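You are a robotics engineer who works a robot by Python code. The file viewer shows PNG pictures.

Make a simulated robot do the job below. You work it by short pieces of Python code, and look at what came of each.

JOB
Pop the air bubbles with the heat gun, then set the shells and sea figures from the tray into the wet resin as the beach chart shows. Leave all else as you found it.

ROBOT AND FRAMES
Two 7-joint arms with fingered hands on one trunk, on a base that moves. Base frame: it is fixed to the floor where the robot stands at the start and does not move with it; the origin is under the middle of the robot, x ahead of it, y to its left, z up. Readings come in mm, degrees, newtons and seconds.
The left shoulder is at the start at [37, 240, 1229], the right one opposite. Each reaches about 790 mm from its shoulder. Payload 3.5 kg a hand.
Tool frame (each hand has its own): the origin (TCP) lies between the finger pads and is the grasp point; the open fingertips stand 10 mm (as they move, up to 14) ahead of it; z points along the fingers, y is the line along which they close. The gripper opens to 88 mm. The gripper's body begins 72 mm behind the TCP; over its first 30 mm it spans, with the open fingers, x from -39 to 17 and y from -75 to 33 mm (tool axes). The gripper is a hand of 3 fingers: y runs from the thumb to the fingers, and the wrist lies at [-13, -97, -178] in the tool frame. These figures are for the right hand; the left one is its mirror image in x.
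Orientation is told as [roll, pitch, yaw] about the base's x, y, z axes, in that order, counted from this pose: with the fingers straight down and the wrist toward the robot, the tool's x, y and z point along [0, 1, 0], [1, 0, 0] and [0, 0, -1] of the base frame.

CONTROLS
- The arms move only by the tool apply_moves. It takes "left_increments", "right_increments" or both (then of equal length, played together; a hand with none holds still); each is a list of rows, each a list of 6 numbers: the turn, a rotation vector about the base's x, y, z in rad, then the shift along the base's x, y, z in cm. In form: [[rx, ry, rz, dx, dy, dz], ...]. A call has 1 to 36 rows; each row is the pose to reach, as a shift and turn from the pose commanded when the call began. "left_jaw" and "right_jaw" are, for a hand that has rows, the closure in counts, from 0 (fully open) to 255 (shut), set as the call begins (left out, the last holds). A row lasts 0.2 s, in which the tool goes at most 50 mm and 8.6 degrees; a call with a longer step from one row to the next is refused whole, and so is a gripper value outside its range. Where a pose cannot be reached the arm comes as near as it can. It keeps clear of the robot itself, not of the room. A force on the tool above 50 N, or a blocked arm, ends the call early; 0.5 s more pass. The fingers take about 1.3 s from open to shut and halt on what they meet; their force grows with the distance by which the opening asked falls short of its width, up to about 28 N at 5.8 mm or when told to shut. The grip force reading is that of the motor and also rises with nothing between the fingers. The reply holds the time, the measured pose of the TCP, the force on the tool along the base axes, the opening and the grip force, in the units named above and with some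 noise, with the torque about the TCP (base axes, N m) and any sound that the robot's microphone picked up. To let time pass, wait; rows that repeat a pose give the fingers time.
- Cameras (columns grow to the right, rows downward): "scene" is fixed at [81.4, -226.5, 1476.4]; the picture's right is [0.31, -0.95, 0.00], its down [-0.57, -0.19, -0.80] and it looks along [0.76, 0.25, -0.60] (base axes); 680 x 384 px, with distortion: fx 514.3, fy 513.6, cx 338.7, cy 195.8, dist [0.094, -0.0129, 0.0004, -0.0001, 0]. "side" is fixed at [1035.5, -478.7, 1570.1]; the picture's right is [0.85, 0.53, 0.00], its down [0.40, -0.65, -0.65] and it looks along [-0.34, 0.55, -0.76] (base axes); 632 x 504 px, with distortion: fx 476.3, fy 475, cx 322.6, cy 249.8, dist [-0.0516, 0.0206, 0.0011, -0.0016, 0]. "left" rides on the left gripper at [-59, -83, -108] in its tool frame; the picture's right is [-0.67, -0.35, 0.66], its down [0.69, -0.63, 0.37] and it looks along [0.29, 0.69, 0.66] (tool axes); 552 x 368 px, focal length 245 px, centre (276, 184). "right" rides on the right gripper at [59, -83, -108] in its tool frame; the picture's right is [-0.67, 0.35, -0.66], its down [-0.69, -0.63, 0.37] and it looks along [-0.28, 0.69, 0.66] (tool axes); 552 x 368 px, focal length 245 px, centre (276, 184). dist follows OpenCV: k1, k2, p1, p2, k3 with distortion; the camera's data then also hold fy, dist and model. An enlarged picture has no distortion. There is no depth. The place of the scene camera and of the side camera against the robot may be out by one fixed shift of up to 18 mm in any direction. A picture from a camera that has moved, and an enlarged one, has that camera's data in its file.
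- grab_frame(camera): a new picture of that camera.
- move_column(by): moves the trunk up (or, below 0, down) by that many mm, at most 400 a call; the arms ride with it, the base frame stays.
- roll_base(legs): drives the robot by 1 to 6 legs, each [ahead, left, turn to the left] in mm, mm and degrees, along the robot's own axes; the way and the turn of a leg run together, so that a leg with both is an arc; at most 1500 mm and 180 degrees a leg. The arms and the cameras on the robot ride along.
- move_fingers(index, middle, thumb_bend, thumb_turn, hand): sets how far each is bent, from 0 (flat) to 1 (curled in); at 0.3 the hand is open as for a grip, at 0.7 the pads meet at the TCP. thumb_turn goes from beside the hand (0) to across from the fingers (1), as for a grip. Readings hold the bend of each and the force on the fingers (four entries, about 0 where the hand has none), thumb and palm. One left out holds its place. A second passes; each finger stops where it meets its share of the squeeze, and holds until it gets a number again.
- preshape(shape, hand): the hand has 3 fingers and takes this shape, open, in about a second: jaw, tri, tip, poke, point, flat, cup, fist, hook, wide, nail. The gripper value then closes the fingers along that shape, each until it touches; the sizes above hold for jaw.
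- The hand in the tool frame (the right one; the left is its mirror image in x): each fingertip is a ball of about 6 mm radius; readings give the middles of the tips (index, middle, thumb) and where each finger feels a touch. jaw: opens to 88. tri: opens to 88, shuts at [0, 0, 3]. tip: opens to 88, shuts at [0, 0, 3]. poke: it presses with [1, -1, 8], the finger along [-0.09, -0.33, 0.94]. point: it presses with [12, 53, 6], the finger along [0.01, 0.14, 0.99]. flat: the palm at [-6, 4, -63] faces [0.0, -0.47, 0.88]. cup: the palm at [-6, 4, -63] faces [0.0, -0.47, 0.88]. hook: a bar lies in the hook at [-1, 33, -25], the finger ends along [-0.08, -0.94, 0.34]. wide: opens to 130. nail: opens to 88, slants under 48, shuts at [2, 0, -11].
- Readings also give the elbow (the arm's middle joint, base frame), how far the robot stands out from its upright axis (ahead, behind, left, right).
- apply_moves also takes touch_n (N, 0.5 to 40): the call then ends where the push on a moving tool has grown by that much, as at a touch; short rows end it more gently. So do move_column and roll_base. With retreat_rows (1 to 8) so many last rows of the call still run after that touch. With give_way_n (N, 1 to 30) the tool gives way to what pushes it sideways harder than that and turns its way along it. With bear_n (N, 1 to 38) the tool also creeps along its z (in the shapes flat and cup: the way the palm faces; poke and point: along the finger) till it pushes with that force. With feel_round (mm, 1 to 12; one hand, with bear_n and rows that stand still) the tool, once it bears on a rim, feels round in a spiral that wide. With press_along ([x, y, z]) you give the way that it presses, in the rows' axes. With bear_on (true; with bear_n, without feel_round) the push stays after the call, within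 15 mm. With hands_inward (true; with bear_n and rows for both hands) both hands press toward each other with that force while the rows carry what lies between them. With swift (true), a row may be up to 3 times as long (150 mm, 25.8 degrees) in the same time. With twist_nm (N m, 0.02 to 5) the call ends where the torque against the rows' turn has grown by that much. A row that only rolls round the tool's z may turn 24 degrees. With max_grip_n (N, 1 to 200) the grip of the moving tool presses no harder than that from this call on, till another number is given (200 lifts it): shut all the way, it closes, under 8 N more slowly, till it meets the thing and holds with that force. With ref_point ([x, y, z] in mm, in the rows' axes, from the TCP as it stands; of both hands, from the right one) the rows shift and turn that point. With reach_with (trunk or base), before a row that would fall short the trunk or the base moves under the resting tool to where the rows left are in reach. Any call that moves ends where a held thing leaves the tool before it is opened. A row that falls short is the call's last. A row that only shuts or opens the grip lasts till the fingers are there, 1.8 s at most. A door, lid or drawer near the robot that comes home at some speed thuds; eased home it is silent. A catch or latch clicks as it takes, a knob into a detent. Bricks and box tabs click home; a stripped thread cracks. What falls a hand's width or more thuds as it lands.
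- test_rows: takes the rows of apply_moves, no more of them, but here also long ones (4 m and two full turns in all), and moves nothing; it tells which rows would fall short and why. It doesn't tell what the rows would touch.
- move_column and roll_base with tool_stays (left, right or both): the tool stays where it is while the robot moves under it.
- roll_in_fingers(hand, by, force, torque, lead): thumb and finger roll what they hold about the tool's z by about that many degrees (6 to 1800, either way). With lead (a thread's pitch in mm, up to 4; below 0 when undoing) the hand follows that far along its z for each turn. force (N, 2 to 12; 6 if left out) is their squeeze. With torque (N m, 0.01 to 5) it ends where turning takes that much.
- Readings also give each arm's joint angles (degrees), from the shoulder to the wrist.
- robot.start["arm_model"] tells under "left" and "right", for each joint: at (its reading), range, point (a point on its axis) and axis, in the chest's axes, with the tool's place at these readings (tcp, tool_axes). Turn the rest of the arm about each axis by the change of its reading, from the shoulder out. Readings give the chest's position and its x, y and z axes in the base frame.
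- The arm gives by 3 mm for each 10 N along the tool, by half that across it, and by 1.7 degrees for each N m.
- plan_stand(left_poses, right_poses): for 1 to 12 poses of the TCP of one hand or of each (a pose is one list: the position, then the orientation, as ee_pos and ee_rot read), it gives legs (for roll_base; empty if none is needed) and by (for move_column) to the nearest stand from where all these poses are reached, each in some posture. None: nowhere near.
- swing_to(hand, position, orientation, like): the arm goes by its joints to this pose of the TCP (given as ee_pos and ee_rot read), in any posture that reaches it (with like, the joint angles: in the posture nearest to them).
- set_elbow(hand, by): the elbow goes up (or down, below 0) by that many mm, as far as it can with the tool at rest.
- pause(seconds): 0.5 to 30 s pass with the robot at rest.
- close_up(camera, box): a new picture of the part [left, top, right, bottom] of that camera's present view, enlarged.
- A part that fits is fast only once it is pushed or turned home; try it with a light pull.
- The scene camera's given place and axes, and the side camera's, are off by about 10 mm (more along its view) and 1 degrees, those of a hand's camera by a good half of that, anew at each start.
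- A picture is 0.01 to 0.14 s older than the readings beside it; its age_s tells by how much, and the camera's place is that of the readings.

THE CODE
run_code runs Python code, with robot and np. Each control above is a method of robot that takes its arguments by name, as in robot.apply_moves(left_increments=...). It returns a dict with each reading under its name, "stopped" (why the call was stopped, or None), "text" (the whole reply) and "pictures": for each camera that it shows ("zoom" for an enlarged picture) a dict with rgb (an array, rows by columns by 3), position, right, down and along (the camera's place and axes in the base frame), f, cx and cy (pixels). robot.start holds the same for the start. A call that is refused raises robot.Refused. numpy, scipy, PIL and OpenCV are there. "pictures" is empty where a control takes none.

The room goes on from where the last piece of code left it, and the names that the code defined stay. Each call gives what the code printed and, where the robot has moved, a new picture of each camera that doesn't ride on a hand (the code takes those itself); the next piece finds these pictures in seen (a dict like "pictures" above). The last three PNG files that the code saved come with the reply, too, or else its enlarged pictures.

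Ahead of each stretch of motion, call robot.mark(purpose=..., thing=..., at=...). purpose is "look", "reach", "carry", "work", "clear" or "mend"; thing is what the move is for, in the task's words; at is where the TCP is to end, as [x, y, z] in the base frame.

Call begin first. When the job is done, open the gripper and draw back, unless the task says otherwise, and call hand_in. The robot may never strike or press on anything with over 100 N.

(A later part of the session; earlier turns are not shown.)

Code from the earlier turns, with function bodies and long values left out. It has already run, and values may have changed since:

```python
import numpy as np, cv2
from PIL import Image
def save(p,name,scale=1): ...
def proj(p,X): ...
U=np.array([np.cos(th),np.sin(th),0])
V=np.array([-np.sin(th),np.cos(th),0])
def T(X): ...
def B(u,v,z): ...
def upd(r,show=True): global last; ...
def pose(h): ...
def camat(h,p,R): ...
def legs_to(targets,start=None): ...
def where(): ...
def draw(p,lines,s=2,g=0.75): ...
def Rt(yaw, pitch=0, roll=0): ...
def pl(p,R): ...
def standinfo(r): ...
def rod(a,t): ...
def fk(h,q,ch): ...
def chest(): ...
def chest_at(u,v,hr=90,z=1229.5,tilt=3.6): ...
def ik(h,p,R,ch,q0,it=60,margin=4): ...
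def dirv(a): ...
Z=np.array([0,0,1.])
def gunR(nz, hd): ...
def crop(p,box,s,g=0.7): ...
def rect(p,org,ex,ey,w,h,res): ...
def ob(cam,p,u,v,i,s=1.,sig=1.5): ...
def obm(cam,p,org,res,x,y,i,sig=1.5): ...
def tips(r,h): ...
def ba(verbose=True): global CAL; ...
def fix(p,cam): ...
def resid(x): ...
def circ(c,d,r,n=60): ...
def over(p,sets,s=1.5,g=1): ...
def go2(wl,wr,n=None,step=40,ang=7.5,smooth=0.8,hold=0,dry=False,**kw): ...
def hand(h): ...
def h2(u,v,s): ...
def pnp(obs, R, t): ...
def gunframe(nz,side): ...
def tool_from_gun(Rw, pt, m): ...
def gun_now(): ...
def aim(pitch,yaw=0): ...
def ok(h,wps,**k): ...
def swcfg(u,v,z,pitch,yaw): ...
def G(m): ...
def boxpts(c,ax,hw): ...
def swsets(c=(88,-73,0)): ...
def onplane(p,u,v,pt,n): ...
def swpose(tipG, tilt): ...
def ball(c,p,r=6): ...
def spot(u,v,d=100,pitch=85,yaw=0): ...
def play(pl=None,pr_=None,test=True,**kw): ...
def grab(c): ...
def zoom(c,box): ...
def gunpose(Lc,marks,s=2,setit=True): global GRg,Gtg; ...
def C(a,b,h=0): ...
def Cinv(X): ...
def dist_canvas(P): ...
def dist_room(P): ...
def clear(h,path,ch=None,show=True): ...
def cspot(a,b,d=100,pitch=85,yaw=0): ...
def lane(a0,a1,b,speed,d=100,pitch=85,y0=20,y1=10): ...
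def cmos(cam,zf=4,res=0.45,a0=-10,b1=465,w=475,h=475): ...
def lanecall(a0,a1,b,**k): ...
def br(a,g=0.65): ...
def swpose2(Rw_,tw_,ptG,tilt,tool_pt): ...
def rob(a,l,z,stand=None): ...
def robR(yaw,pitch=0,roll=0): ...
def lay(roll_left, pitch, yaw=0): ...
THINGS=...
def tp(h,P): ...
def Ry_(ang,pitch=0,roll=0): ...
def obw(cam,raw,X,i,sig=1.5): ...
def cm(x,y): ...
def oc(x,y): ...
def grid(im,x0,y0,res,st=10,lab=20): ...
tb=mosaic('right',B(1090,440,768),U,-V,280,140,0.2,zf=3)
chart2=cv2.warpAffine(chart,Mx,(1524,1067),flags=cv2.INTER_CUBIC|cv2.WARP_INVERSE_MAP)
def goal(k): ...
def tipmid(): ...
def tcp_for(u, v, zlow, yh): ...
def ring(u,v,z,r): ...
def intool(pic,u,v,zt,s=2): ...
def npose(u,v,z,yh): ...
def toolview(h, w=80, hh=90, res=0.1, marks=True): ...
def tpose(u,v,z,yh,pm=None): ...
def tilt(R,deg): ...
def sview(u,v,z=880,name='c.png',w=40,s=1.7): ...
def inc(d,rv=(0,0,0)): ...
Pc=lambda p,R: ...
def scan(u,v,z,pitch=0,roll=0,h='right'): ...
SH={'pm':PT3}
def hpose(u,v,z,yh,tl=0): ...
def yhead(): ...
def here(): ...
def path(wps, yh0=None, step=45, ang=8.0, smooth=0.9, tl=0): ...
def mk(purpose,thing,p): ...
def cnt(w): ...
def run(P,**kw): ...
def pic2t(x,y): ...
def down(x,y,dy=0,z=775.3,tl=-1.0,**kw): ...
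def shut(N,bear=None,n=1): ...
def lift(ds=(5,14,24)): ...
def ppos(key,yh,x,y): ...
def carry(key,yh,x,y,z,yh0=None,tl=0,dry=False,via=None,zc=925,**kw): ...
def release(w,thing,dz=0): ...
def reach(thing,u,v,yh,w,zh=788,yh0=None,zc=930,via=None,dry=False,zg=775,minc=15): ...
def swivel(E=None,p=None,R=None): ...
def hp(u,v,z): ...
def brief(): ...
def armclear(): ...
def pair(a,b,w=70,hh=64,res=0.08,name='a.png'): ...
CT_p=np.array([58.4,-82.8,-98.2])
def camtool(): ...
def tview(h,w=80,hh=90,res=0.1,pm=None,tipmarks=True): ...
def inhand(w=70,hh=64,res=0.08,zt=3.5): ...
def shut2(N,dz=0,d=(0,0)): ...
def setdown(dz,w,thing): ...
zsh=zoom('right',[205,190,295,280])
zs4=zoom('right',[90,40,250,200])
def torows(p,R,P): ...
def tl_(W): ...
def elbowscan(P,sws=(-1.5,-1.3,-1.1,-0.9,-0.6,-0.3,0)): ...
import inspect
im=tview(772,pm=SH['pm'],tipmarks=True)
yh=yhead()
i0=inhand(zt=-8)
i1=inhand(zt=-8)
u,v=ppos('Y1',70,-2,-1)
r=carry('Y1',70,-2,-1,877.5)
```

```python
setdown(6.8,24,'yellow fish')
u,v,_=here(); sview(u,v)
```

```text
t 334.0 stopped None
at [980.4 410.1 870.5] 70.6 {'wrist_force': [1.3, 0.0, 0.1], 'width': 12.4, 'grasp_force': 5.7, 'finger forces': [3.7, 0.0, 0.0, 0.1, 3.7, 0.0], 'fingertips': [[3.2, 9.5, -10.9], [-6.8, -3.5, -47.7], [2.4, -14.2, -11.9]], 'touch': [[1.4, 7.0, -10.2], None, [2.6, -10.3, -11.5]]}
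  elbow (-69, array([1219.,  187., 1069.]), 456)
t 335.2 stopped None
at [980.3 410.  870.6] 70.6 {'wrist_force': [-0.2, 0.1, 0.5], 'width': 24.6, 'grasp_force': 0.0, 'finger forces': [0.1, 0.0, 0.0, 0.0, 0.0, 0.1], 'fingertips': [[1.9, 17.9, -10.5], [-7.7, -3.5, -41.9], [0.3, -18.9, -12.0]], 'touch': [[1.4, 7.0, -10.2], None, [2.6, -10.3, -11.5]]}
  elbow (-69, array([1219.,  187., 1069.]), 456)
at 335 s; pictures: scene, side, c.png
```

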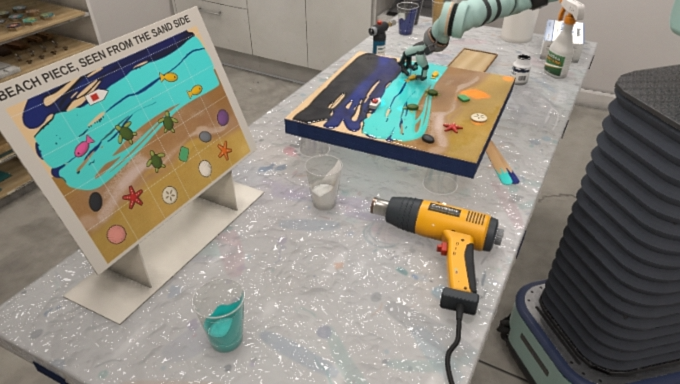

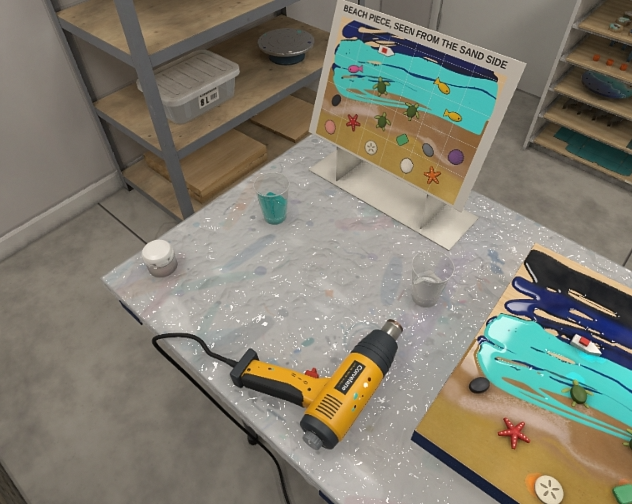

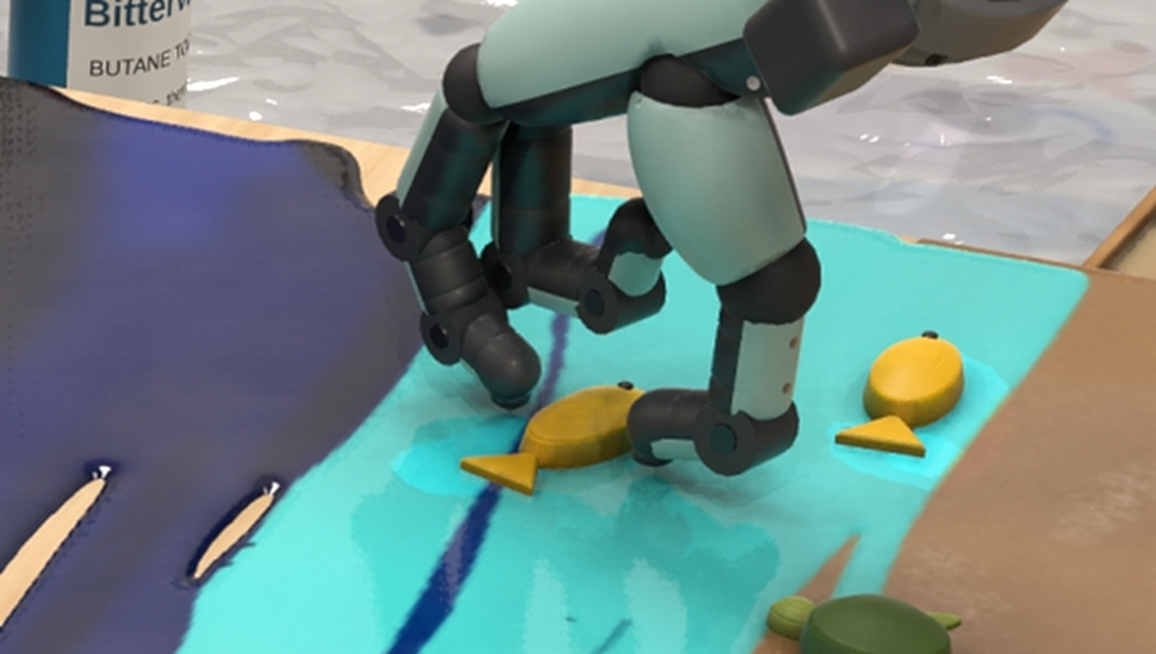

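```python
g=dict(globals())
out=[]
for k,v_ in g.items():
    if isinstance(v_,dict) and 'rgb' in v_:
        try:
            p=np.array(v_['position']); 
            uv=proj(v_,np.array([B(1197,393,772)]))[0]
            out.append((k,v_['rgb'].shape[:2],T(p).round().tolist(),round(float(v_['f'])),np.round(uv).tolist()))
        except Exception as e: out.append((k,'err'))
    elif isinstance(v_,np.ndarray) and v_.ndim==3: out.append((k,v_.shape))
for o in out: print(o)
import os
print([f for f in os.listdir('.') if f.endswith('png')])
```

```text
('Zchart', (504, 632), [740.0, -136.0, 1570.0], 1015, [1170.0, 1232.0])
('Ztray', (385, 680), [-243.0, -51.0, 1476.0], 3311, [34.0, 390.0])
('Zcan', (385, 680), [-243.0, -51.0, 1476.0], 1109, [408.0, 131.0])
('Zg1', (504, 632), [740.0, -136.0, 1570.0], 1418, [1785.0, 819.0])
('Zg2', (385, 680), [-243.0, -51.0, 1476.0], 1243, [332.0, -188.0])
('S0', (384, 680), [-243.0, -51.0, 1476.0], 514, [431.0, 92.0])
('D0', (504, 632), [740.0, -136.0, 1570.0], 476, [801.0, 561.0])
('L0', (368, 552), [-0.0, 257.0, 1082.0], 245, [235.0, 17.0])
('Zc2', (504, 632), [740.0, -136.0, 1570.0], 821, [914.0, 608.0])
('Zfar', (385, 680), [-243.0, -51.0, 1476.0], 1332, [209.0, 236.0])
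('Zl', (504, 632), [740.0, -136.0, 1570.0], 921, [1602.0, 623.0])
('Zr', (368, 552), [61.0, -18.0, 1063.0], 368, [446.0, -176.0])
('Zl2', (504, 632), [740.0, -136.0, 1570.0], 1345, [1982.0, 682.0])
('Zw', (504, 632), [740.0, -136.0, 1570.0], 2214, [3851.0, 789.0])
('Zb', (504, 632), [740.0, -136.0, 1570.0], 1262, [2191.0, 667.0])
('Zch2', (385, 680), [-243.0, -51.0, 1476.0], 833, [705.0, 145.0])
('can0', (1000, 1000, 3))
('Rc', (368, 552), [932.0, 149.0, 993.0], 501, [453.0, 301.0])
('chart', (910, 1243, 3))
('can1', (1000, 1000, 3))
('R1', (368, 552), [92.0, -10.0, 1161.0], 245, [4052.0, 2620.0])
('D1', (504, 632), [740.0, -136.0, 1570.0], 476, [801.0, 561.0])
('Zb2', (504, 632), [740.0, -136.0, 1570.0], 969, [1685.0, 1179.0])
('L2', (368, 552), [81.0, -201.0, 1082.0], 245, [152.0, 144.0])
('R2', (368, 552), [127.0, -480.0, 1160.0], 245, [860.0, 311.0])
('Zd', (504, 632), [740.0, -136.0, 1570.0], 3681, [4207.0, 1437.0])
('Zs', (504, 632), [740.0, -136.0, 1570.0], 3709, [4277.0, 1842.0])
('Zd2', (385, 680), [-243.0, -51.0, 1476.0], 3476, [81.0, -762.0])
('Zs2', (385, 680), [-243.0, -51.0, 1476.0], 3471, [280.0, -861.0])
('gs', (825, 800, 3))
('L3', (368, 552), [942.0, 125.0, 1082.0], 245, [492.0, 4.0])
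('R3', (368, 552), [1223.0, 169.0, 1160.0], 245, [-203.0, 157.0])
('Zk', (385, 680), [-243.0, -51.0, 1476.0], 617, [378.0, 38.0])
('hs', (800, 800, 3))
('pic', (368, 552), [1223.0, 169.0, 1160.0], 245, [-203.0, 157.0])
('Ztip_left', (368, 552), [942.0, 125.0, 1082.0], 410, [615.0, -210.0])
('Ztip_right', (368, 552), [1223.0, 169.0, 1160.0], 410, [-549.0, 45.0])
('cR0', (650, 1200), [61.0, -18.0, 1063.0], 1225, [689.0, -84.0])
('cL0', (520, 1240), [-0.0, 257.0, 1082.0], 980, [262.0, 68.0])
('cS', (660, 600), [-243.0, -51.0, 1476.0], 3086, [1629.0, -767.0])
('cD', (420, 540), [740.0, -136.0, 1570.0], 2858, [3671.0, 2770.0])
('cD2', (420, 480), [740.0, -136.0, 1570.0], 2858, [4511.0, 1870.0])
('canL', (1000, 1000, 3))
('Zg1c', (504, 632), [738.0, -129.0, 1557.0], 1418, [1843.0, 839.0])
('Zg2c', (385, 680), [-257.0, -42.0, 1470.0], 1243, [356.0, -207.0])
('s', (504, 632), [737.0, -131.0, 1556.0], 476, [820.0, 568.0])
('Dc', (504, 632), [739.0, -129.0, 1556.0], 476, [821.0, 569.0])
('R4', (368, 552), [1192.0, 85.0, 1157.0], 245, [163.0, 219.0])
('L4a', (368, 552), [442.0, 125.0, 1091.0], 245, [195.0, 155.0])
('L4', (368, 552), [442.0, 124.0, 993.0], 245, [165.0, 140.0])
('R4b', (368, 552), [1191.0, 84.0, 1057.0], 245, [195.0, 192.0])
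('L4c', (368, 552), [444.0, 128.0, 986.0], 245, [165.0, 138.0])
('L5', (368, 552), [445.0, 126.0, 887.0], 245, [129.0, 122.0])
('L6', (368, 552), [446.0, 126.0, 886.0], 245, [130.0, 121.0])
('L7', (368, 552), [442.0, 126.0, 898.0], 245, [134.0, 123.0])
('L8', (368, 552), [442.0, 125.0, 1014.0], 245, [176.0, 144.0])
('L5c', (368, 552), [446.0, 130.0, 881.0], 245, [129.0, 119.0])
('L8c', (368, 552), [444.0, 129.0, 1008.0], 245, [176.0, 142.0])
('L9', (368, 552), [784.0, 155.0, 1088.0], 245, [289.0, 635.0])
('R9', (368, 552), [1110.0, 94.0, 1044.0], 245, [-46033.0, -34071.0])
('ZR', (368, 552), [1040.0, 10.0, 1173.0], 694, [2154.0, 1828.0])
('ZL', (368, 552), [860.0, 188.0, 1199.0], 364, [-1468.0, 2419.0])
('R9c', (368, 552), [1105.0, 94.0, 1045.0], 245, [-45640.0, -33394.0])
('zc', (368, 552), [1201.0, 253.0, 983.0], 1639, [-667.0, -41.0])
('L10', (368, 552), [783.0, 153.0, 1087.0], 245, [285.0, 630.0])
('L11', (368, 552), [514.0, 76.0, 1107.0], 245, [199.0, 381.0])
('R11', (368, 552), [1293.0, 50.0, 1096.0], 245, [242.0, 229.0])
('cs_', (1019, 1019, 3))
('cd_', (1019, 1019, 3))
('cr_', (1019, 1019, 3))
('im', (900, 800, 3))
('Rc_', (368, 552), [1291.0, 52.0, 1091.0], 245, [240.0, 230.0])
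('Sc', (384, 680), [-257.0, -42.0, 1469.0], 514, [441.0, 84.0])
('L12', (368, 552), [1043.0, 114.0, 1096.0], 245, [-101.0, 214.0])
('m1', (1188, 1188, 3))
('m2', (1188, 1188, 3))
('m3', (1188, 1188, 3))
('zc_', (385, 680), [-257.0, -42.0, 1470.0], 954, [231.0, -68.0])
('L13', (368, 552), [860.0, 188.0, 1199.0], 245, [-815.0, 1756.0])
('R13', (368, 552), [1130.0, -2.0, 1159.0], 245, [834.0, 782.0])
('Zfc', (385, 680), [-257.0, -42.0, 1470.0], 1332, [234.0, 215.0])
('R3c', (368, 552), [1224.0, 170.0, 1155.0], 245, [-227.0, 155.0])
('z2', (385, 680), [-257.0, -42.0, 1469.0], 3105, [124.0, 230.0])
('z3', (368, 552), [912.0, 140.0, 1020.0], 1127, [473.0, 554.0])
('L14', (368, 552), [459.0, 162.0, 936.0], 245, [102.0, 66.0])
('L15', (368, 552), [465.0, 176.0, 915.0], 245, [61.0, 32.0])
('zz', (385, 680), [-257.0, -42.0, 1470.0], 1243, [356.0, -207.0])
('Ra', (368, 552), [871.0, 177.0, 1137.0], 245, [275.0, 493.0])
('Ra_raw', (368, 552), [873.0, 175.0, 1142.0], 245, [277.0, 487.0])
('Rb_raw', (368, 552), [1202.0, 252.0, 988.0], 245, [157.0, 155.0])
('Rb', (368, 552), [1201.0, 253.0, 983.0], 245, [154.0, 154.0])
('tb', (700, 1400, 3))
('zt_', (368, 552), [1202.0, 252.0, 988.0], 1639, [-646.0, -35.0])
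('t2', (700, 1250, 3))
('chart2', (1067, 1524, 3))
('Rc_raw', (368, 552), [1167.0, 346.0, 898.0], 501, [-86.0, 56.0])
('Rd_raw', (368, 552), [1161.0, 357.0, 898.0], 1127, [-339.0, 73.0])
('Rd', (368, 552), [1162.0, 357.0, 891.0], 1127, [-369.0, 55.0])
('z1', (368, 552), [912.0, 140.0, 1020.0], 820, [560.0, 336.0])
('ps', (384, 680), [-257.0, -42.0, 1469.0], 514, [441.0, 84.0])
('zs1', (385, 680), [-257.0, -42.0, 1469.0], 4405, [66.0, 192.0])
('zs2', (385, 680), [-257.0, -42.0, 1469.0], 6359, [-56.0, 167.0])
('zs3', (385, 680), [-257.0, -42.0, 1469.0], 2916, [126.0, 116.0])
('zt1', (385, 680), [-257.0, -42.0, 1469.0], 6350, [-28.0, 494.0])
('z_', (385, 680), [-257.0, -42.0, 1469.0], 6836, [-185.0, 633.0])
('i0', (800, 875, 3))
('i1', (800, 875, 3))
('z_b', (385, 680), [-257.0, -42.0, 1469.0], 5838, [-98.0, 529.0])
('zsp', (385, 680), [-257.0, -42.0, 1469.0], 2513, [-234.0, 395.0])
('zr', (368, 552), [1341.0, 299.0, 904.0], 820, [-774.0, -753.0])
('zf_', (368, 552), [1342.0, 300.0, 898.0], 820, [-819.0, -813.0])
('zfull', (368, 552), [1342.0, 300.0, 898.0], 245, [-52.0, -68.0])
('zsh', (368, 552), [1175.0, 296.0, 903.0], 1002, [246.0, 206.0])
('zs4', (368, 552), [1176.0, 327.0, 873.0], 564, [343.0, 343.0])
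('i2', (800, 875, 3))
['chartflat.png', 'r.png', 'tray.png', 't.png', 'l2.png', 'a.png', 'g.png', 'top.png', 'can1.png', 'c2.png', 'c.png', 'h.png', 'w.png', 'far.png', 'l.png', 'b2.png', 'hands.png', 'can0.png', 'chart.png', 'left.png', 'r2.png', 'g2.png', 'g1.png', 'ch2.png', 'can.png', 'b.png', 'right.png']
at 335 s; pictures: none, as the robot has not moved
```

```python
Image.fromarray(np.vstack([cv2.resize(zsh['rgb'],None,fx=1.8,fy=1.8,interpolation=cv2.INTER_CUBIC),cv2.resize(zs4['rgb'],None,fx=1.8,fy=1.8,interpolation=cv2.INTER_CUBIC)])).save('a.png')
Image.fromarray(tb).save('b.png')
Image.fromarray(chart2).save('c.png')
```

```text
at 335 s; pictures: a.png, b.png, c.png
```

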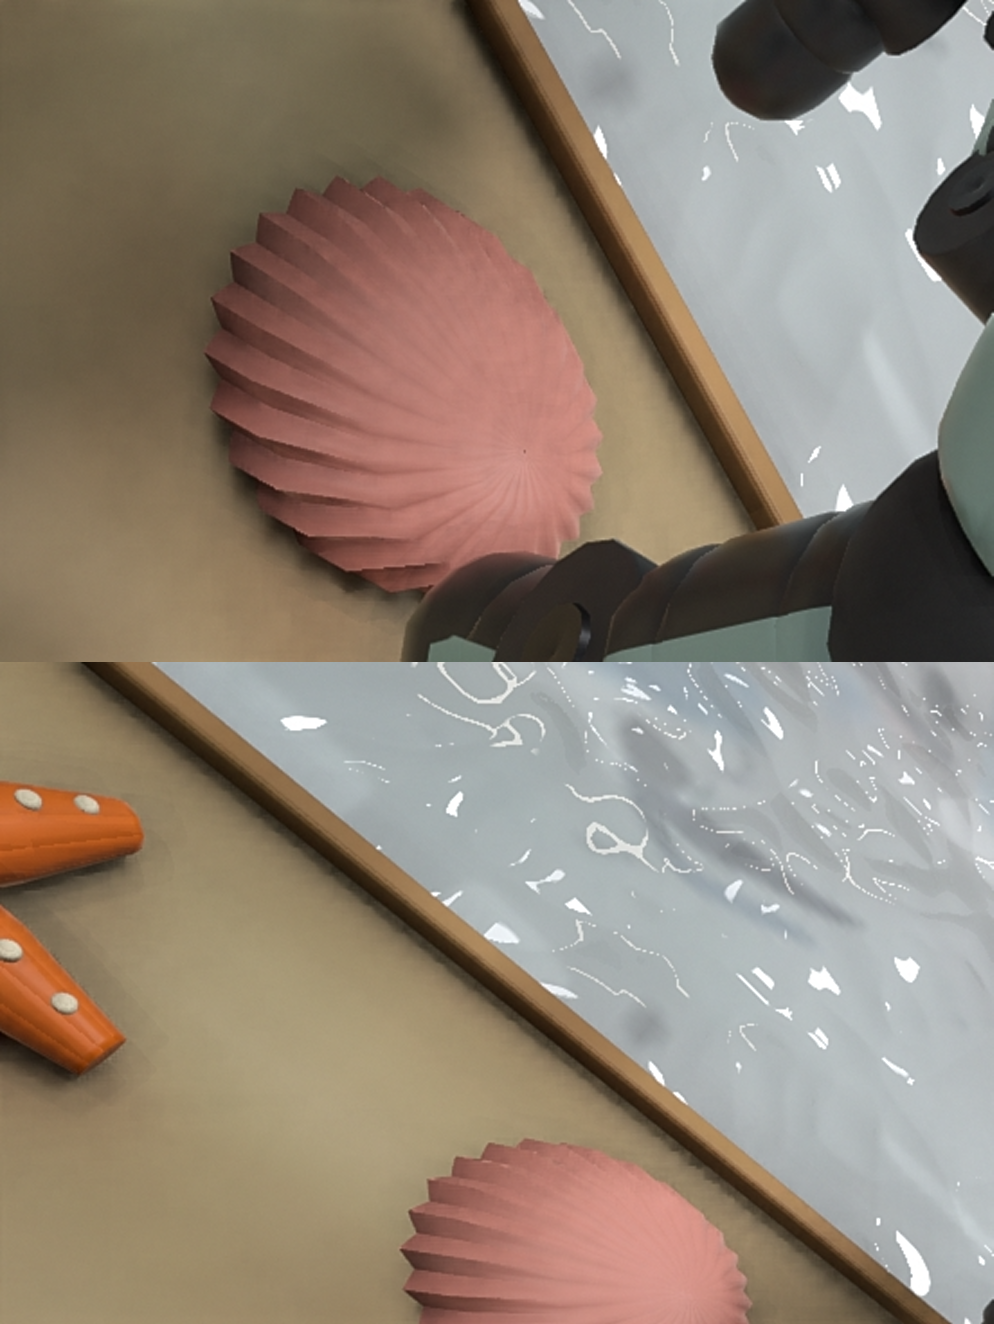

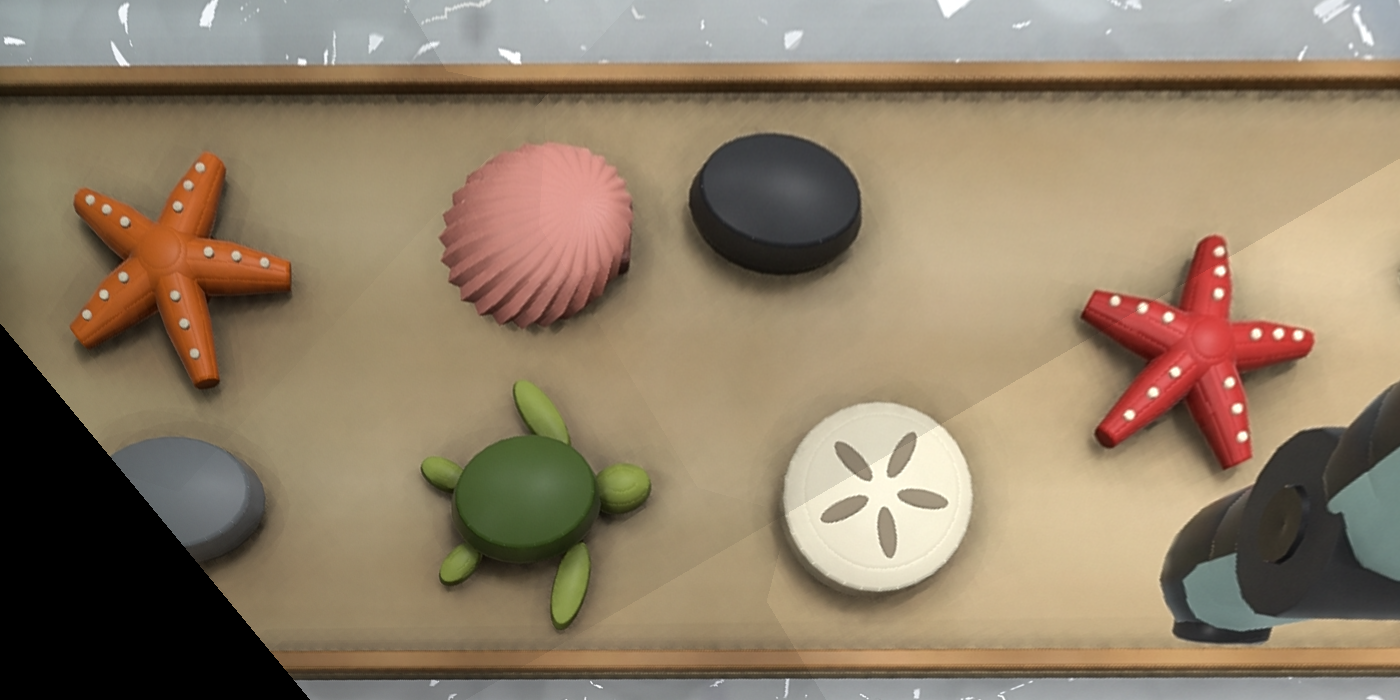

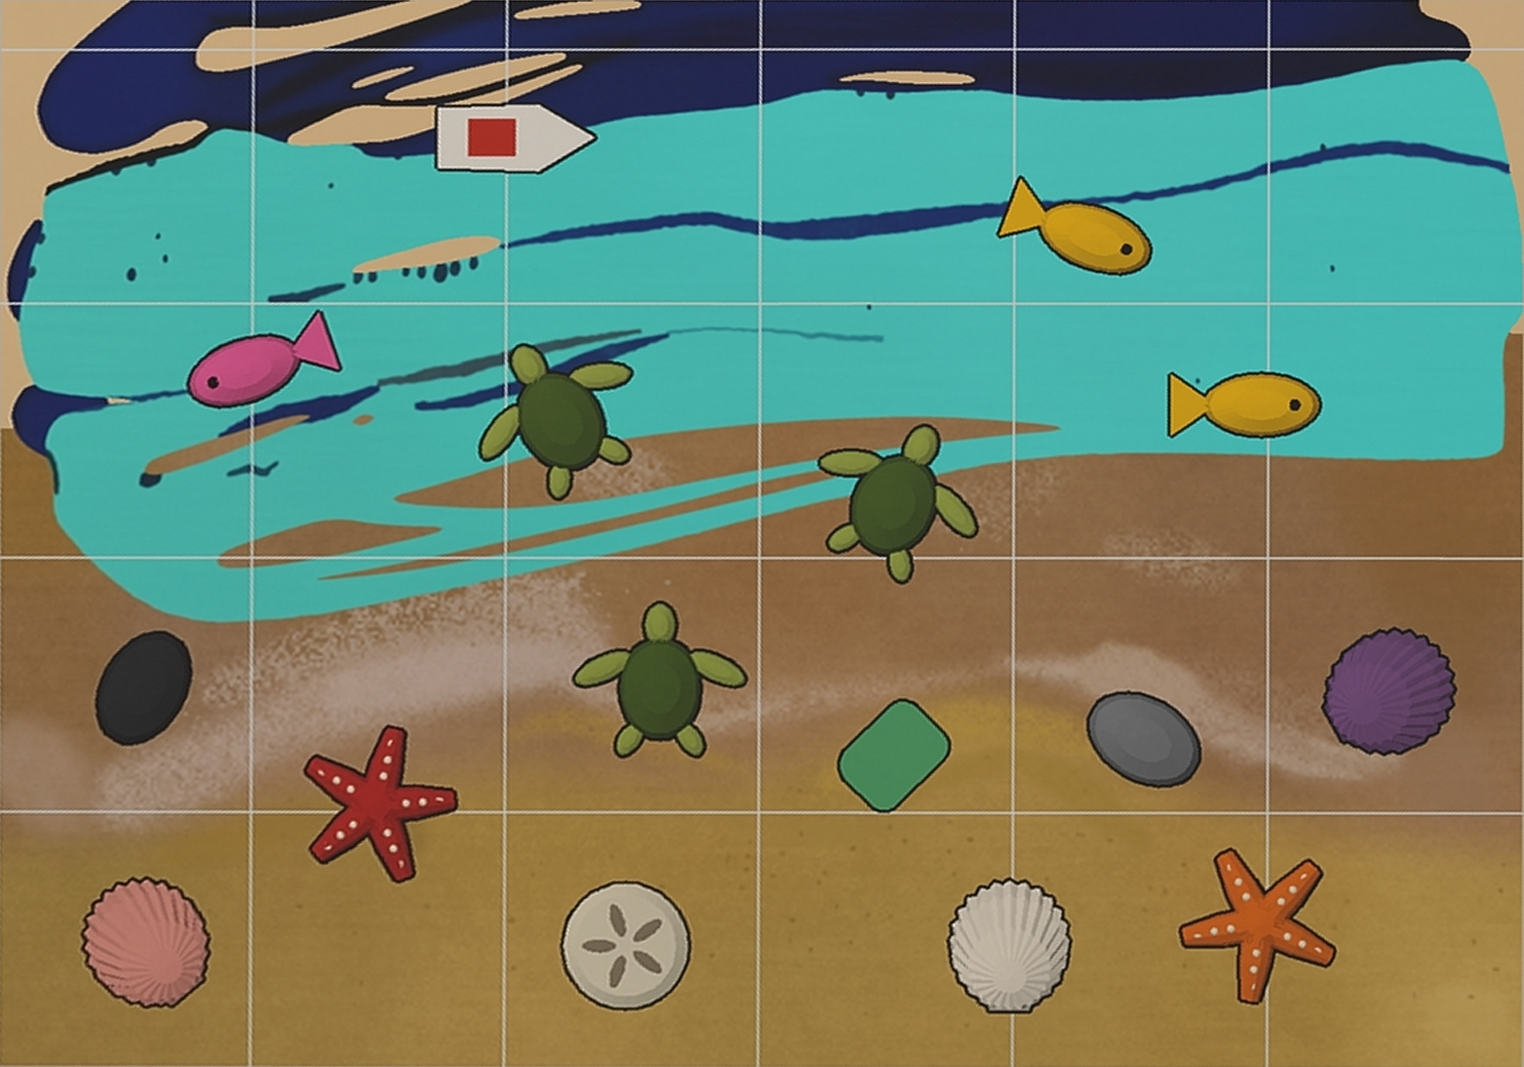

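```python
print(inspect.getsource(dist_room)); 
u0,v0,z0=here()
via=[(u0,v0,z0+24,70.6),(u0+25,v0-2,922,80),(1120,398,925,140),(1185,394,870,175)]
P=reach('pink shell',1197,393,183,45,zh=782,via=via,dry=True,zg=762)
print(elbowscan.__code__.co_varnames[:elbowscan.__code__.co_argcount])
```

```text
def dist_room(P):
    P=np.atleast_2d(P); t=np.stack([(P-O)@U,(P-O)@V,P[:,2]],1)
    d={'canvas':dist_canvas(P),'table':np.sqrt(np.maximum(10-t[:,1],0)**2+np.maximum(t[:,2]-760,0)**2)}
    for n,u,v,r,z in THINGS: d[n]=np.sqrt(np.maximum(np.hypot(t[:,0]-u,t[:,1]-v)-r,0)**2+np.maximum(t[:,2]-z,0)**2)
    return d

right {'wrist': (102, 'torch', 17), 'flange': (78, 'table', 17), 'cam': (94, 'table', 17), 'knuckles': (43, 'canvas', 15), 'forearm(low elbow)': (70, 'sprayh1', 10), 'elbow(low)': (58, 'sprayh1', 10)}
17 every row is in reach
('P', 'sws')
at 335 s; pictures: scene, side
```

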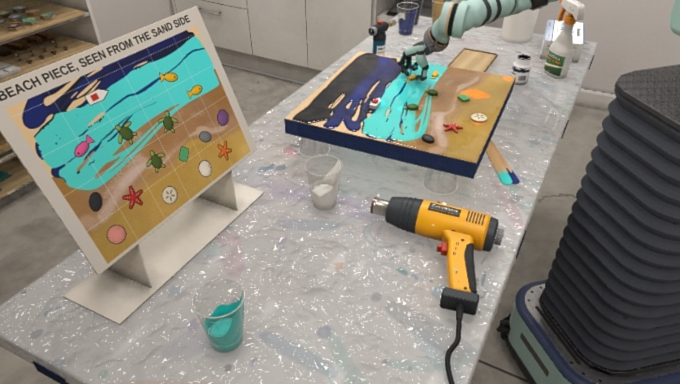

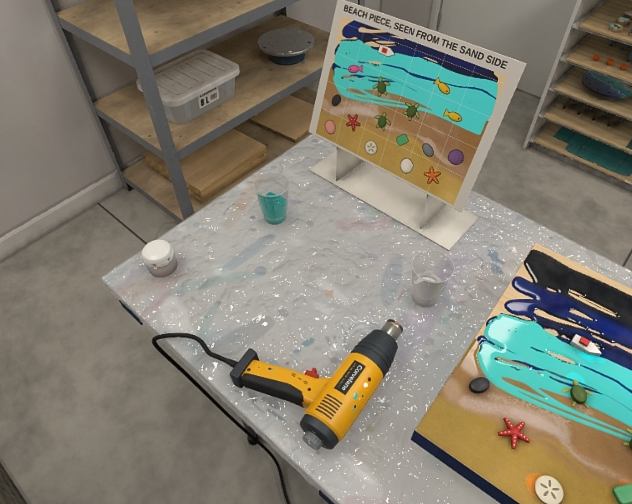

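```python
print(THINGS)
r=reach('pink shell',1197,393,183,45,zh=782,via=via,zg=762)
print(armclear())
im=tview(767,pm=SH['pm'],tipmarks=True); Image.fromarray(im).save('a.png')
zp1=zoom('right',[200,130,380,300]); save(zp1,'b.png',1.8)
```

```text
[('navy', 1348, 195, 30, 842), ('torch', 1210, 600, 50, 930), ('cup', 530, 435, 45, 855), ('roll', 1722, 297, 60, 1045), ('gloves', 1640, 110, 100, 850), ('spray', 1457, 110, 44, 885), ('sprayh1', 1448, 88, 18, 985), ('sprayh2', 1467, 118, 18, 985), ('sprayh3', 1488, 149, 16, 985)]
right {'wrist': (102, 'torch', 17), 'flange': (78, 'table', 17), 'cam': (94, 'table', 17), 'knuckles': (43, 'canvas', 15), 'forearm(low elbow)': (70, 'sprayh1', 10), 'elbow(low)': (58, 'sprayh1', 10)}
17 every row is in reach
t 339.1 stopped None
at [1197.7  393.3  782.6] -177.2 {'wrist_force': [0.6, 0.2, 0.4], 'width': 43.8, 'grasp_force': 0.1, 'finger forces': [0.0, 0.1, 0.0, 0.1, 0.1, 0.0], 'fingertips': [[-0.1, 28.6, -9.8], [-6.7, -3.2, -40.0], [-0.2, -29.3, -11.3]], 'touch': [[1.4, 7.0, -10.2], None, [2.6, -10.3, -11.5]]}
  elbow (-78, array([1302.,  149., 1071.]), 565)
{}
at 339 s; pictures: scene, side, a.png, b.png
```

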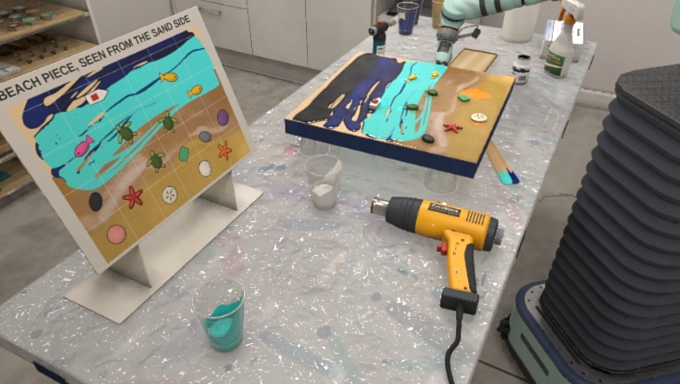

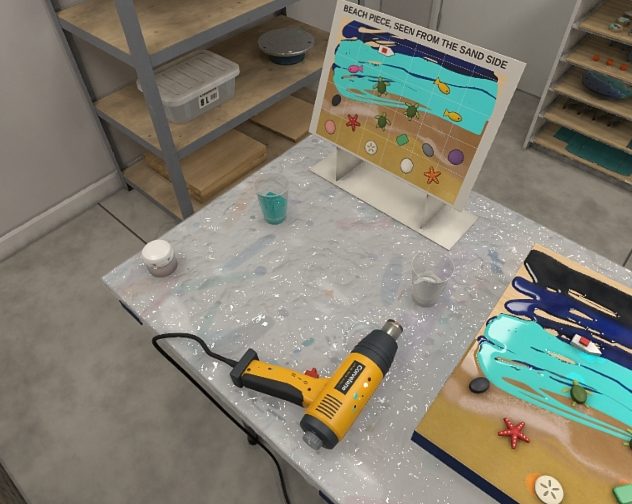

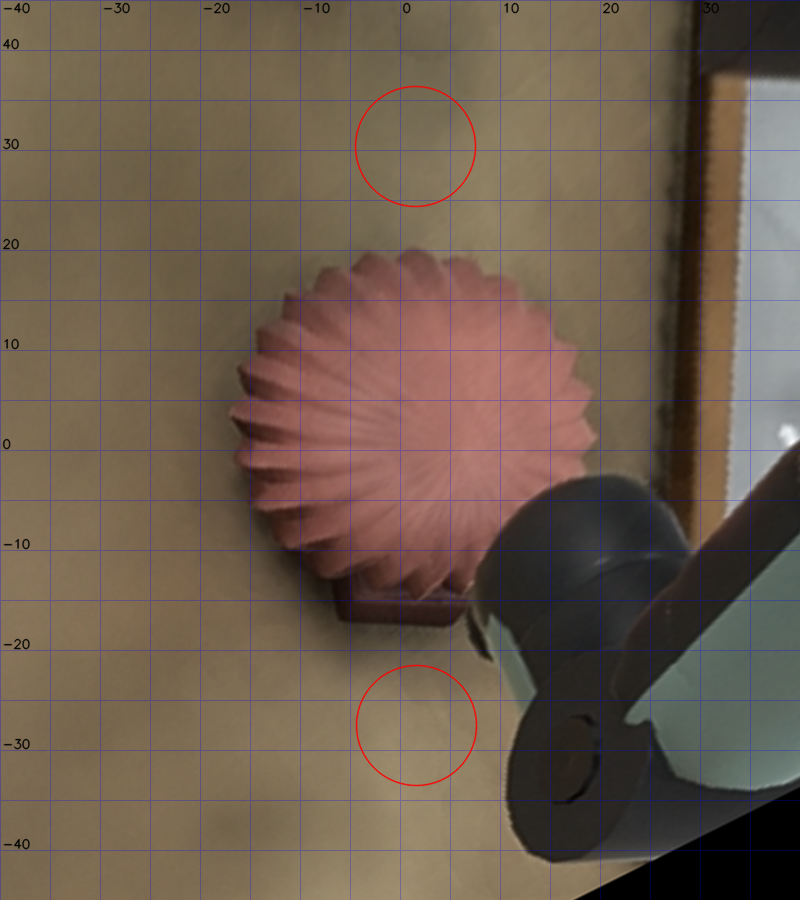

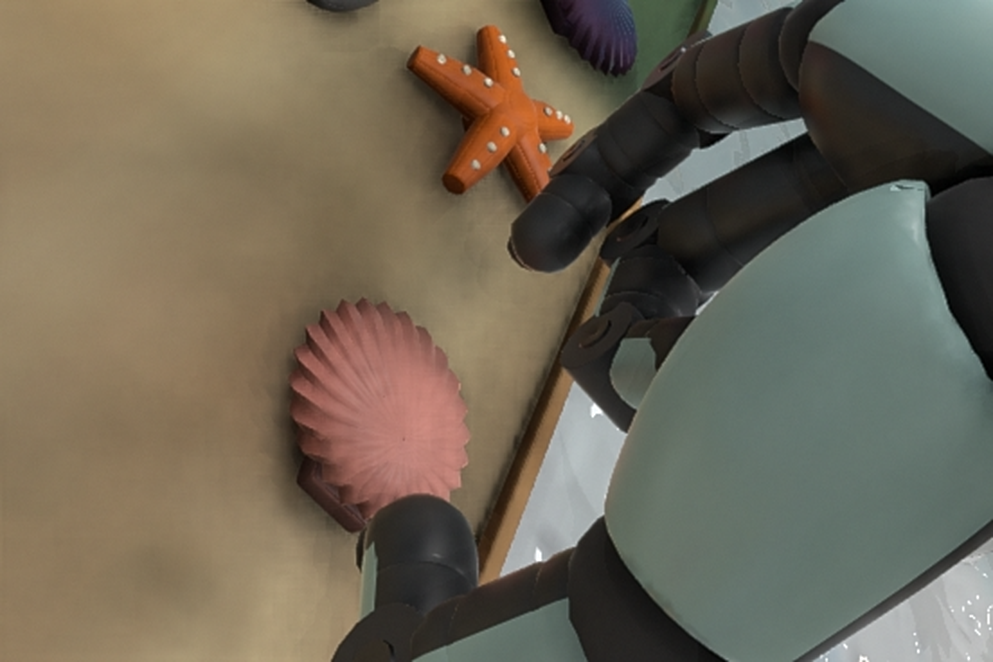

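```python
f0=grab('right'); save(f0,'a.png',2.0)
zu=zoom('right',[200,20,440,180]); save(zu,'b.png',2.0)
```

```text
at 339 s; pictures: a.png, b.png
```

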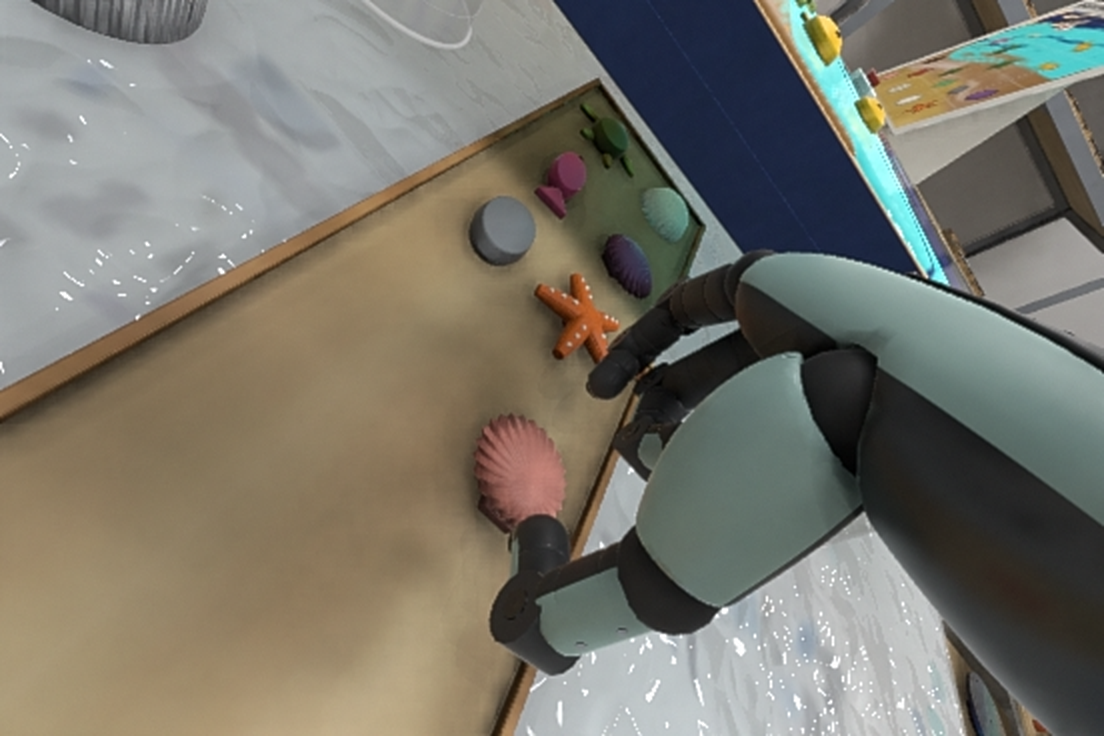

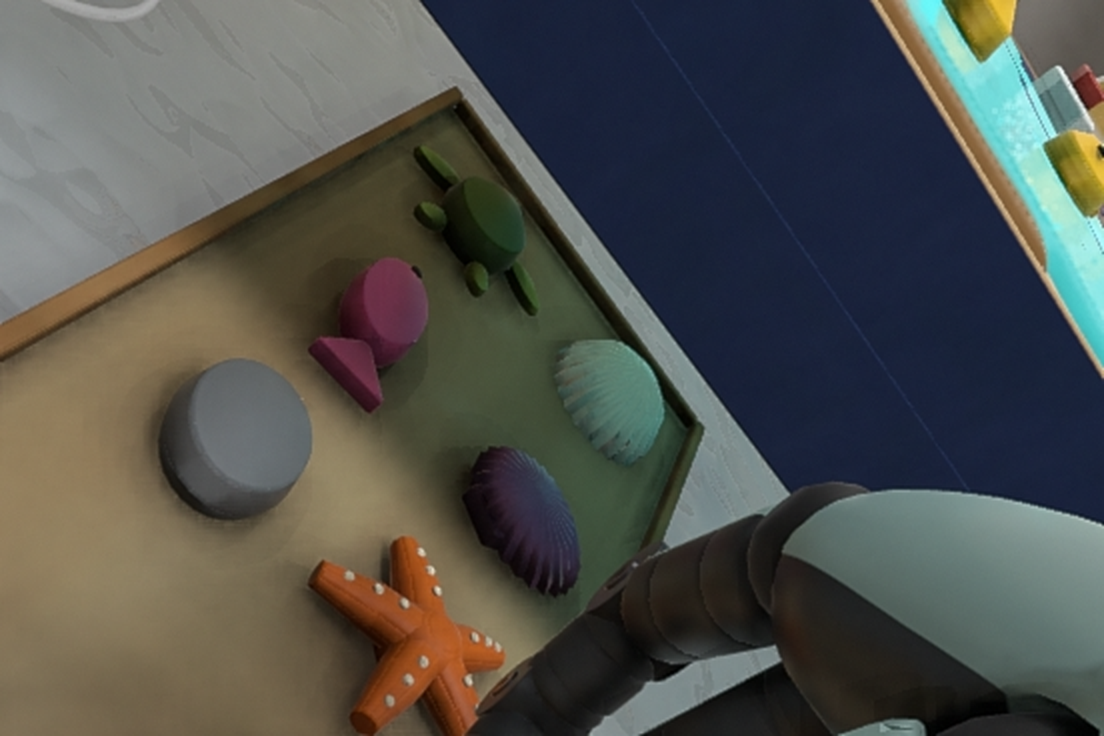

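```python
Zhid=zoom('right',[225,25,365,195])
pr=np.array(Zhid['position'])-camtool()[1]@CT_p; print(T(pr),T(pose('right')[0]))
hid=rect(Zhid,B(930,440,769),U,-V,250,150,0.2)
Image.fromarray(grid(cv2.convertScaleAbs(hid,alpha=1.6),930,440,0.2,st=10,lab=20)).save('a.png')
z1=zoom('right',[290,85,360,155]); z1b=dict(z1); z1b['rgb']=cv2.convertScaleAbs(z1['rgb'],alpha=1.8); save(z1b,'b.png',2.4)
z2=zoom('right',[225,200,300,275]); z2b=dict(z2); z2b['rgb']=cv2.convertScaleAbs(z2['rgb'],alpha=1.5); save(z2b,'c.png',2.4)
```

```text
[1193.8  396.3  783. ] [1195.2  395.2  782.6]
at 339 s; pictures: a.png, b.png, c.png
```

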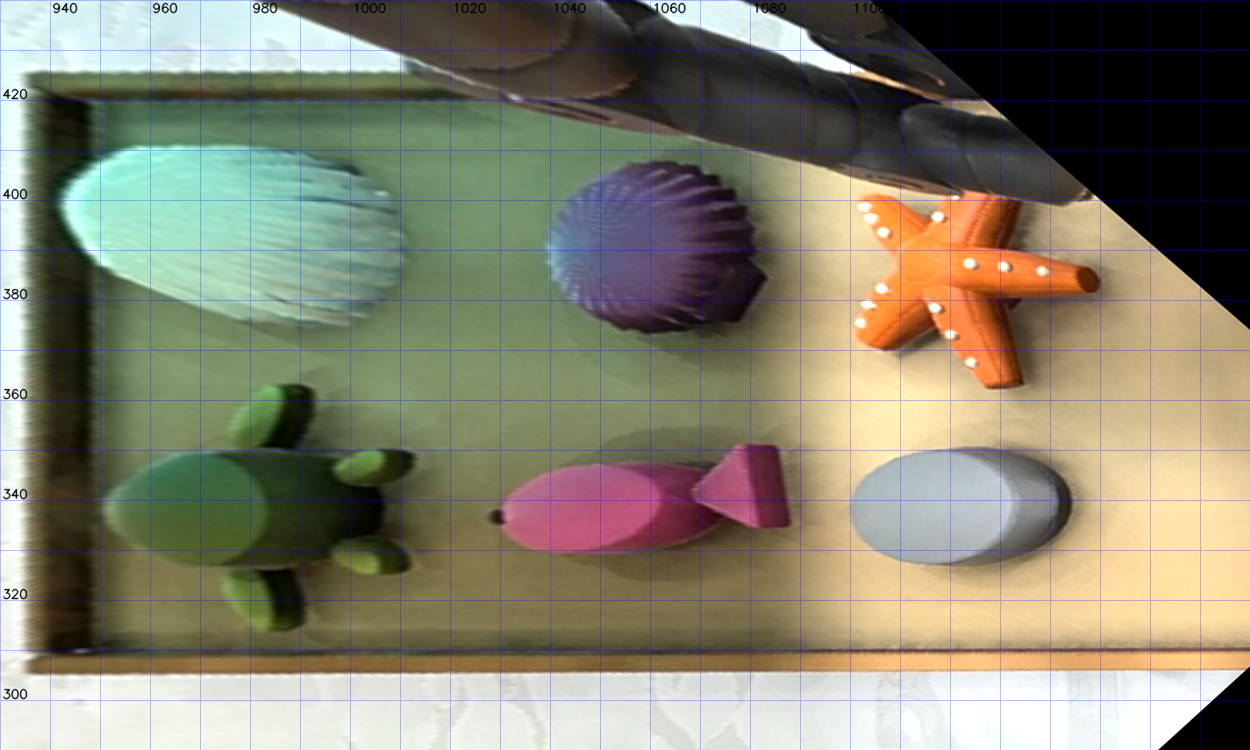

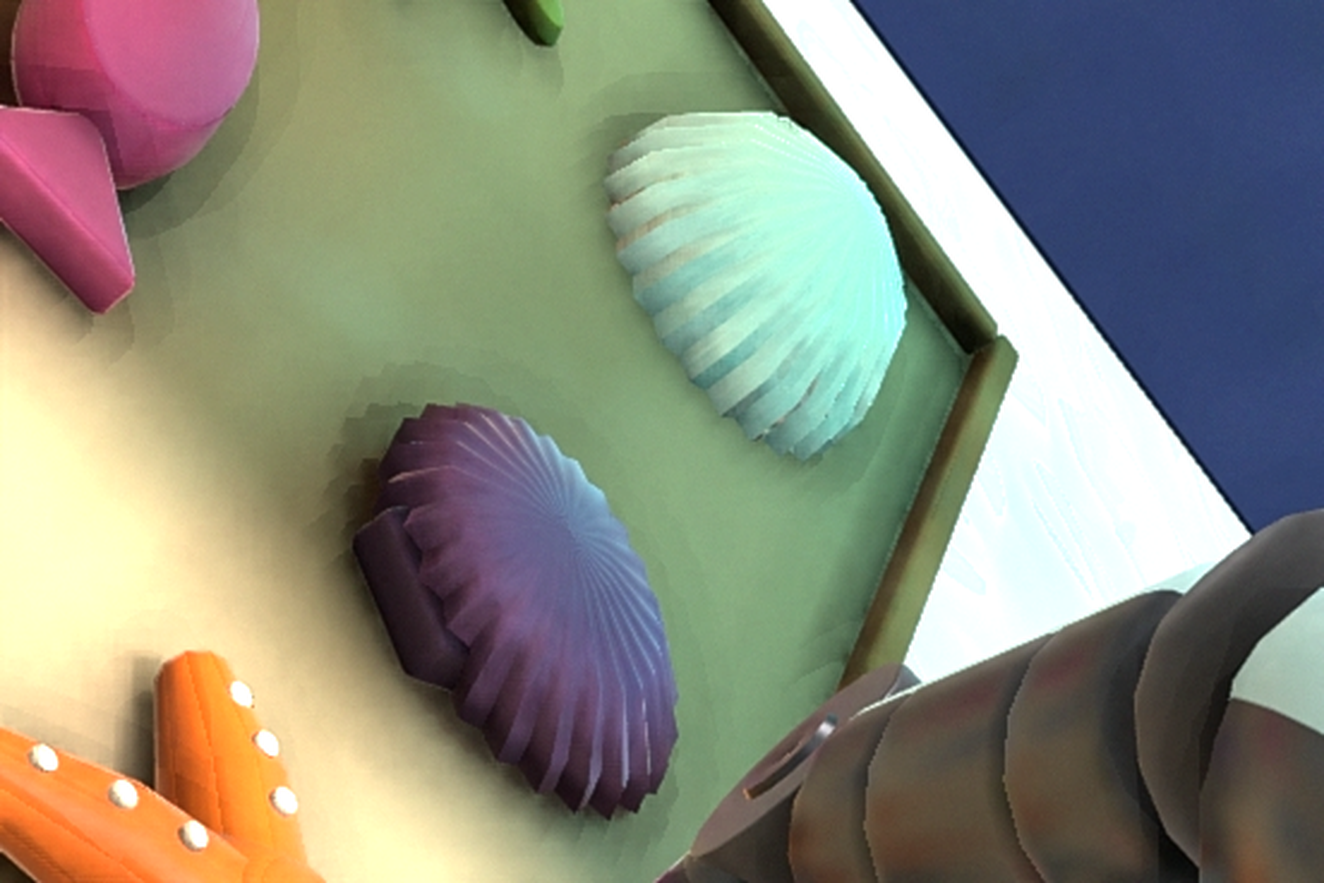

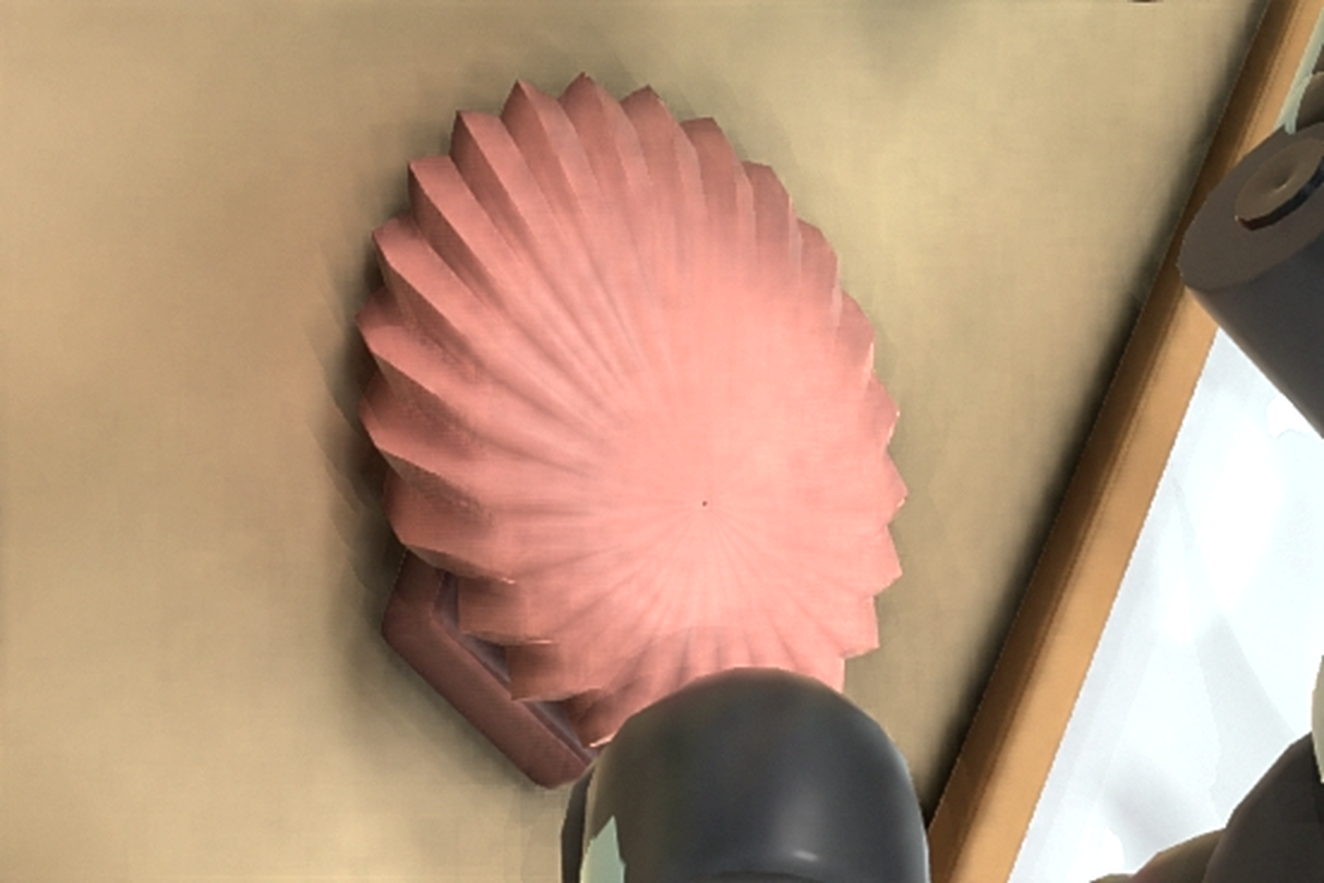

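```python
mk('reach','pink shell',hpose(*pic2t(-0.3,-0.8),761.5,183)[0])
down(-0.3,-0.8,0,z=761.8,tl=0)
ia=inhand(zt=-8)
shut(6,bear=4)
i0=inhand(zt=-8); pair(ia,i0)
```

```text
t 340.0 stopped None
at [1199.2  392.5  762.5] -177.2 {'wrist_force': [1.2, 1.3, 1.0], 'width': 43.8, 'grasp_force': 0.0, 'finger forces': [1.1, 0.0, 0.0, 0.0, 0.7, 0.0], 'fingertips': [[0.4, 29.0, -11.1], [-6.7, -3.2, -40.0], [-0.2, -29.3, -11.3]], 'touch': [[3.9, 26.5, -3.5], None, [-3.4, -25.5, -4.5]]}
  elbow (-75, array([1286.,  152., 1062.]), 572)
t 340.9 stopped None
at [1198.7  392.1  762.1] -177.1 {'wrist_force': [-0.7, 0.1, 3.4], 'width': 34.5, 'grasp_force': 4.9, 'finger forces': [2.7, 0.0, 0.1, 0.1, 0.7, 0.0], 'fingertips': [[1.9, 22.9, -11.1], [-6.7, -3.2, -40.0], [0.8, -24.4, -10.7]], 'touch': [[1.4, 19.9, -3.4], None, [1.2, -18.5, -10.3]]}
  elbow (-76, array([1286.,  152., 1062.]), 572)
at 341 s; pictures: scene, side, a.png
```

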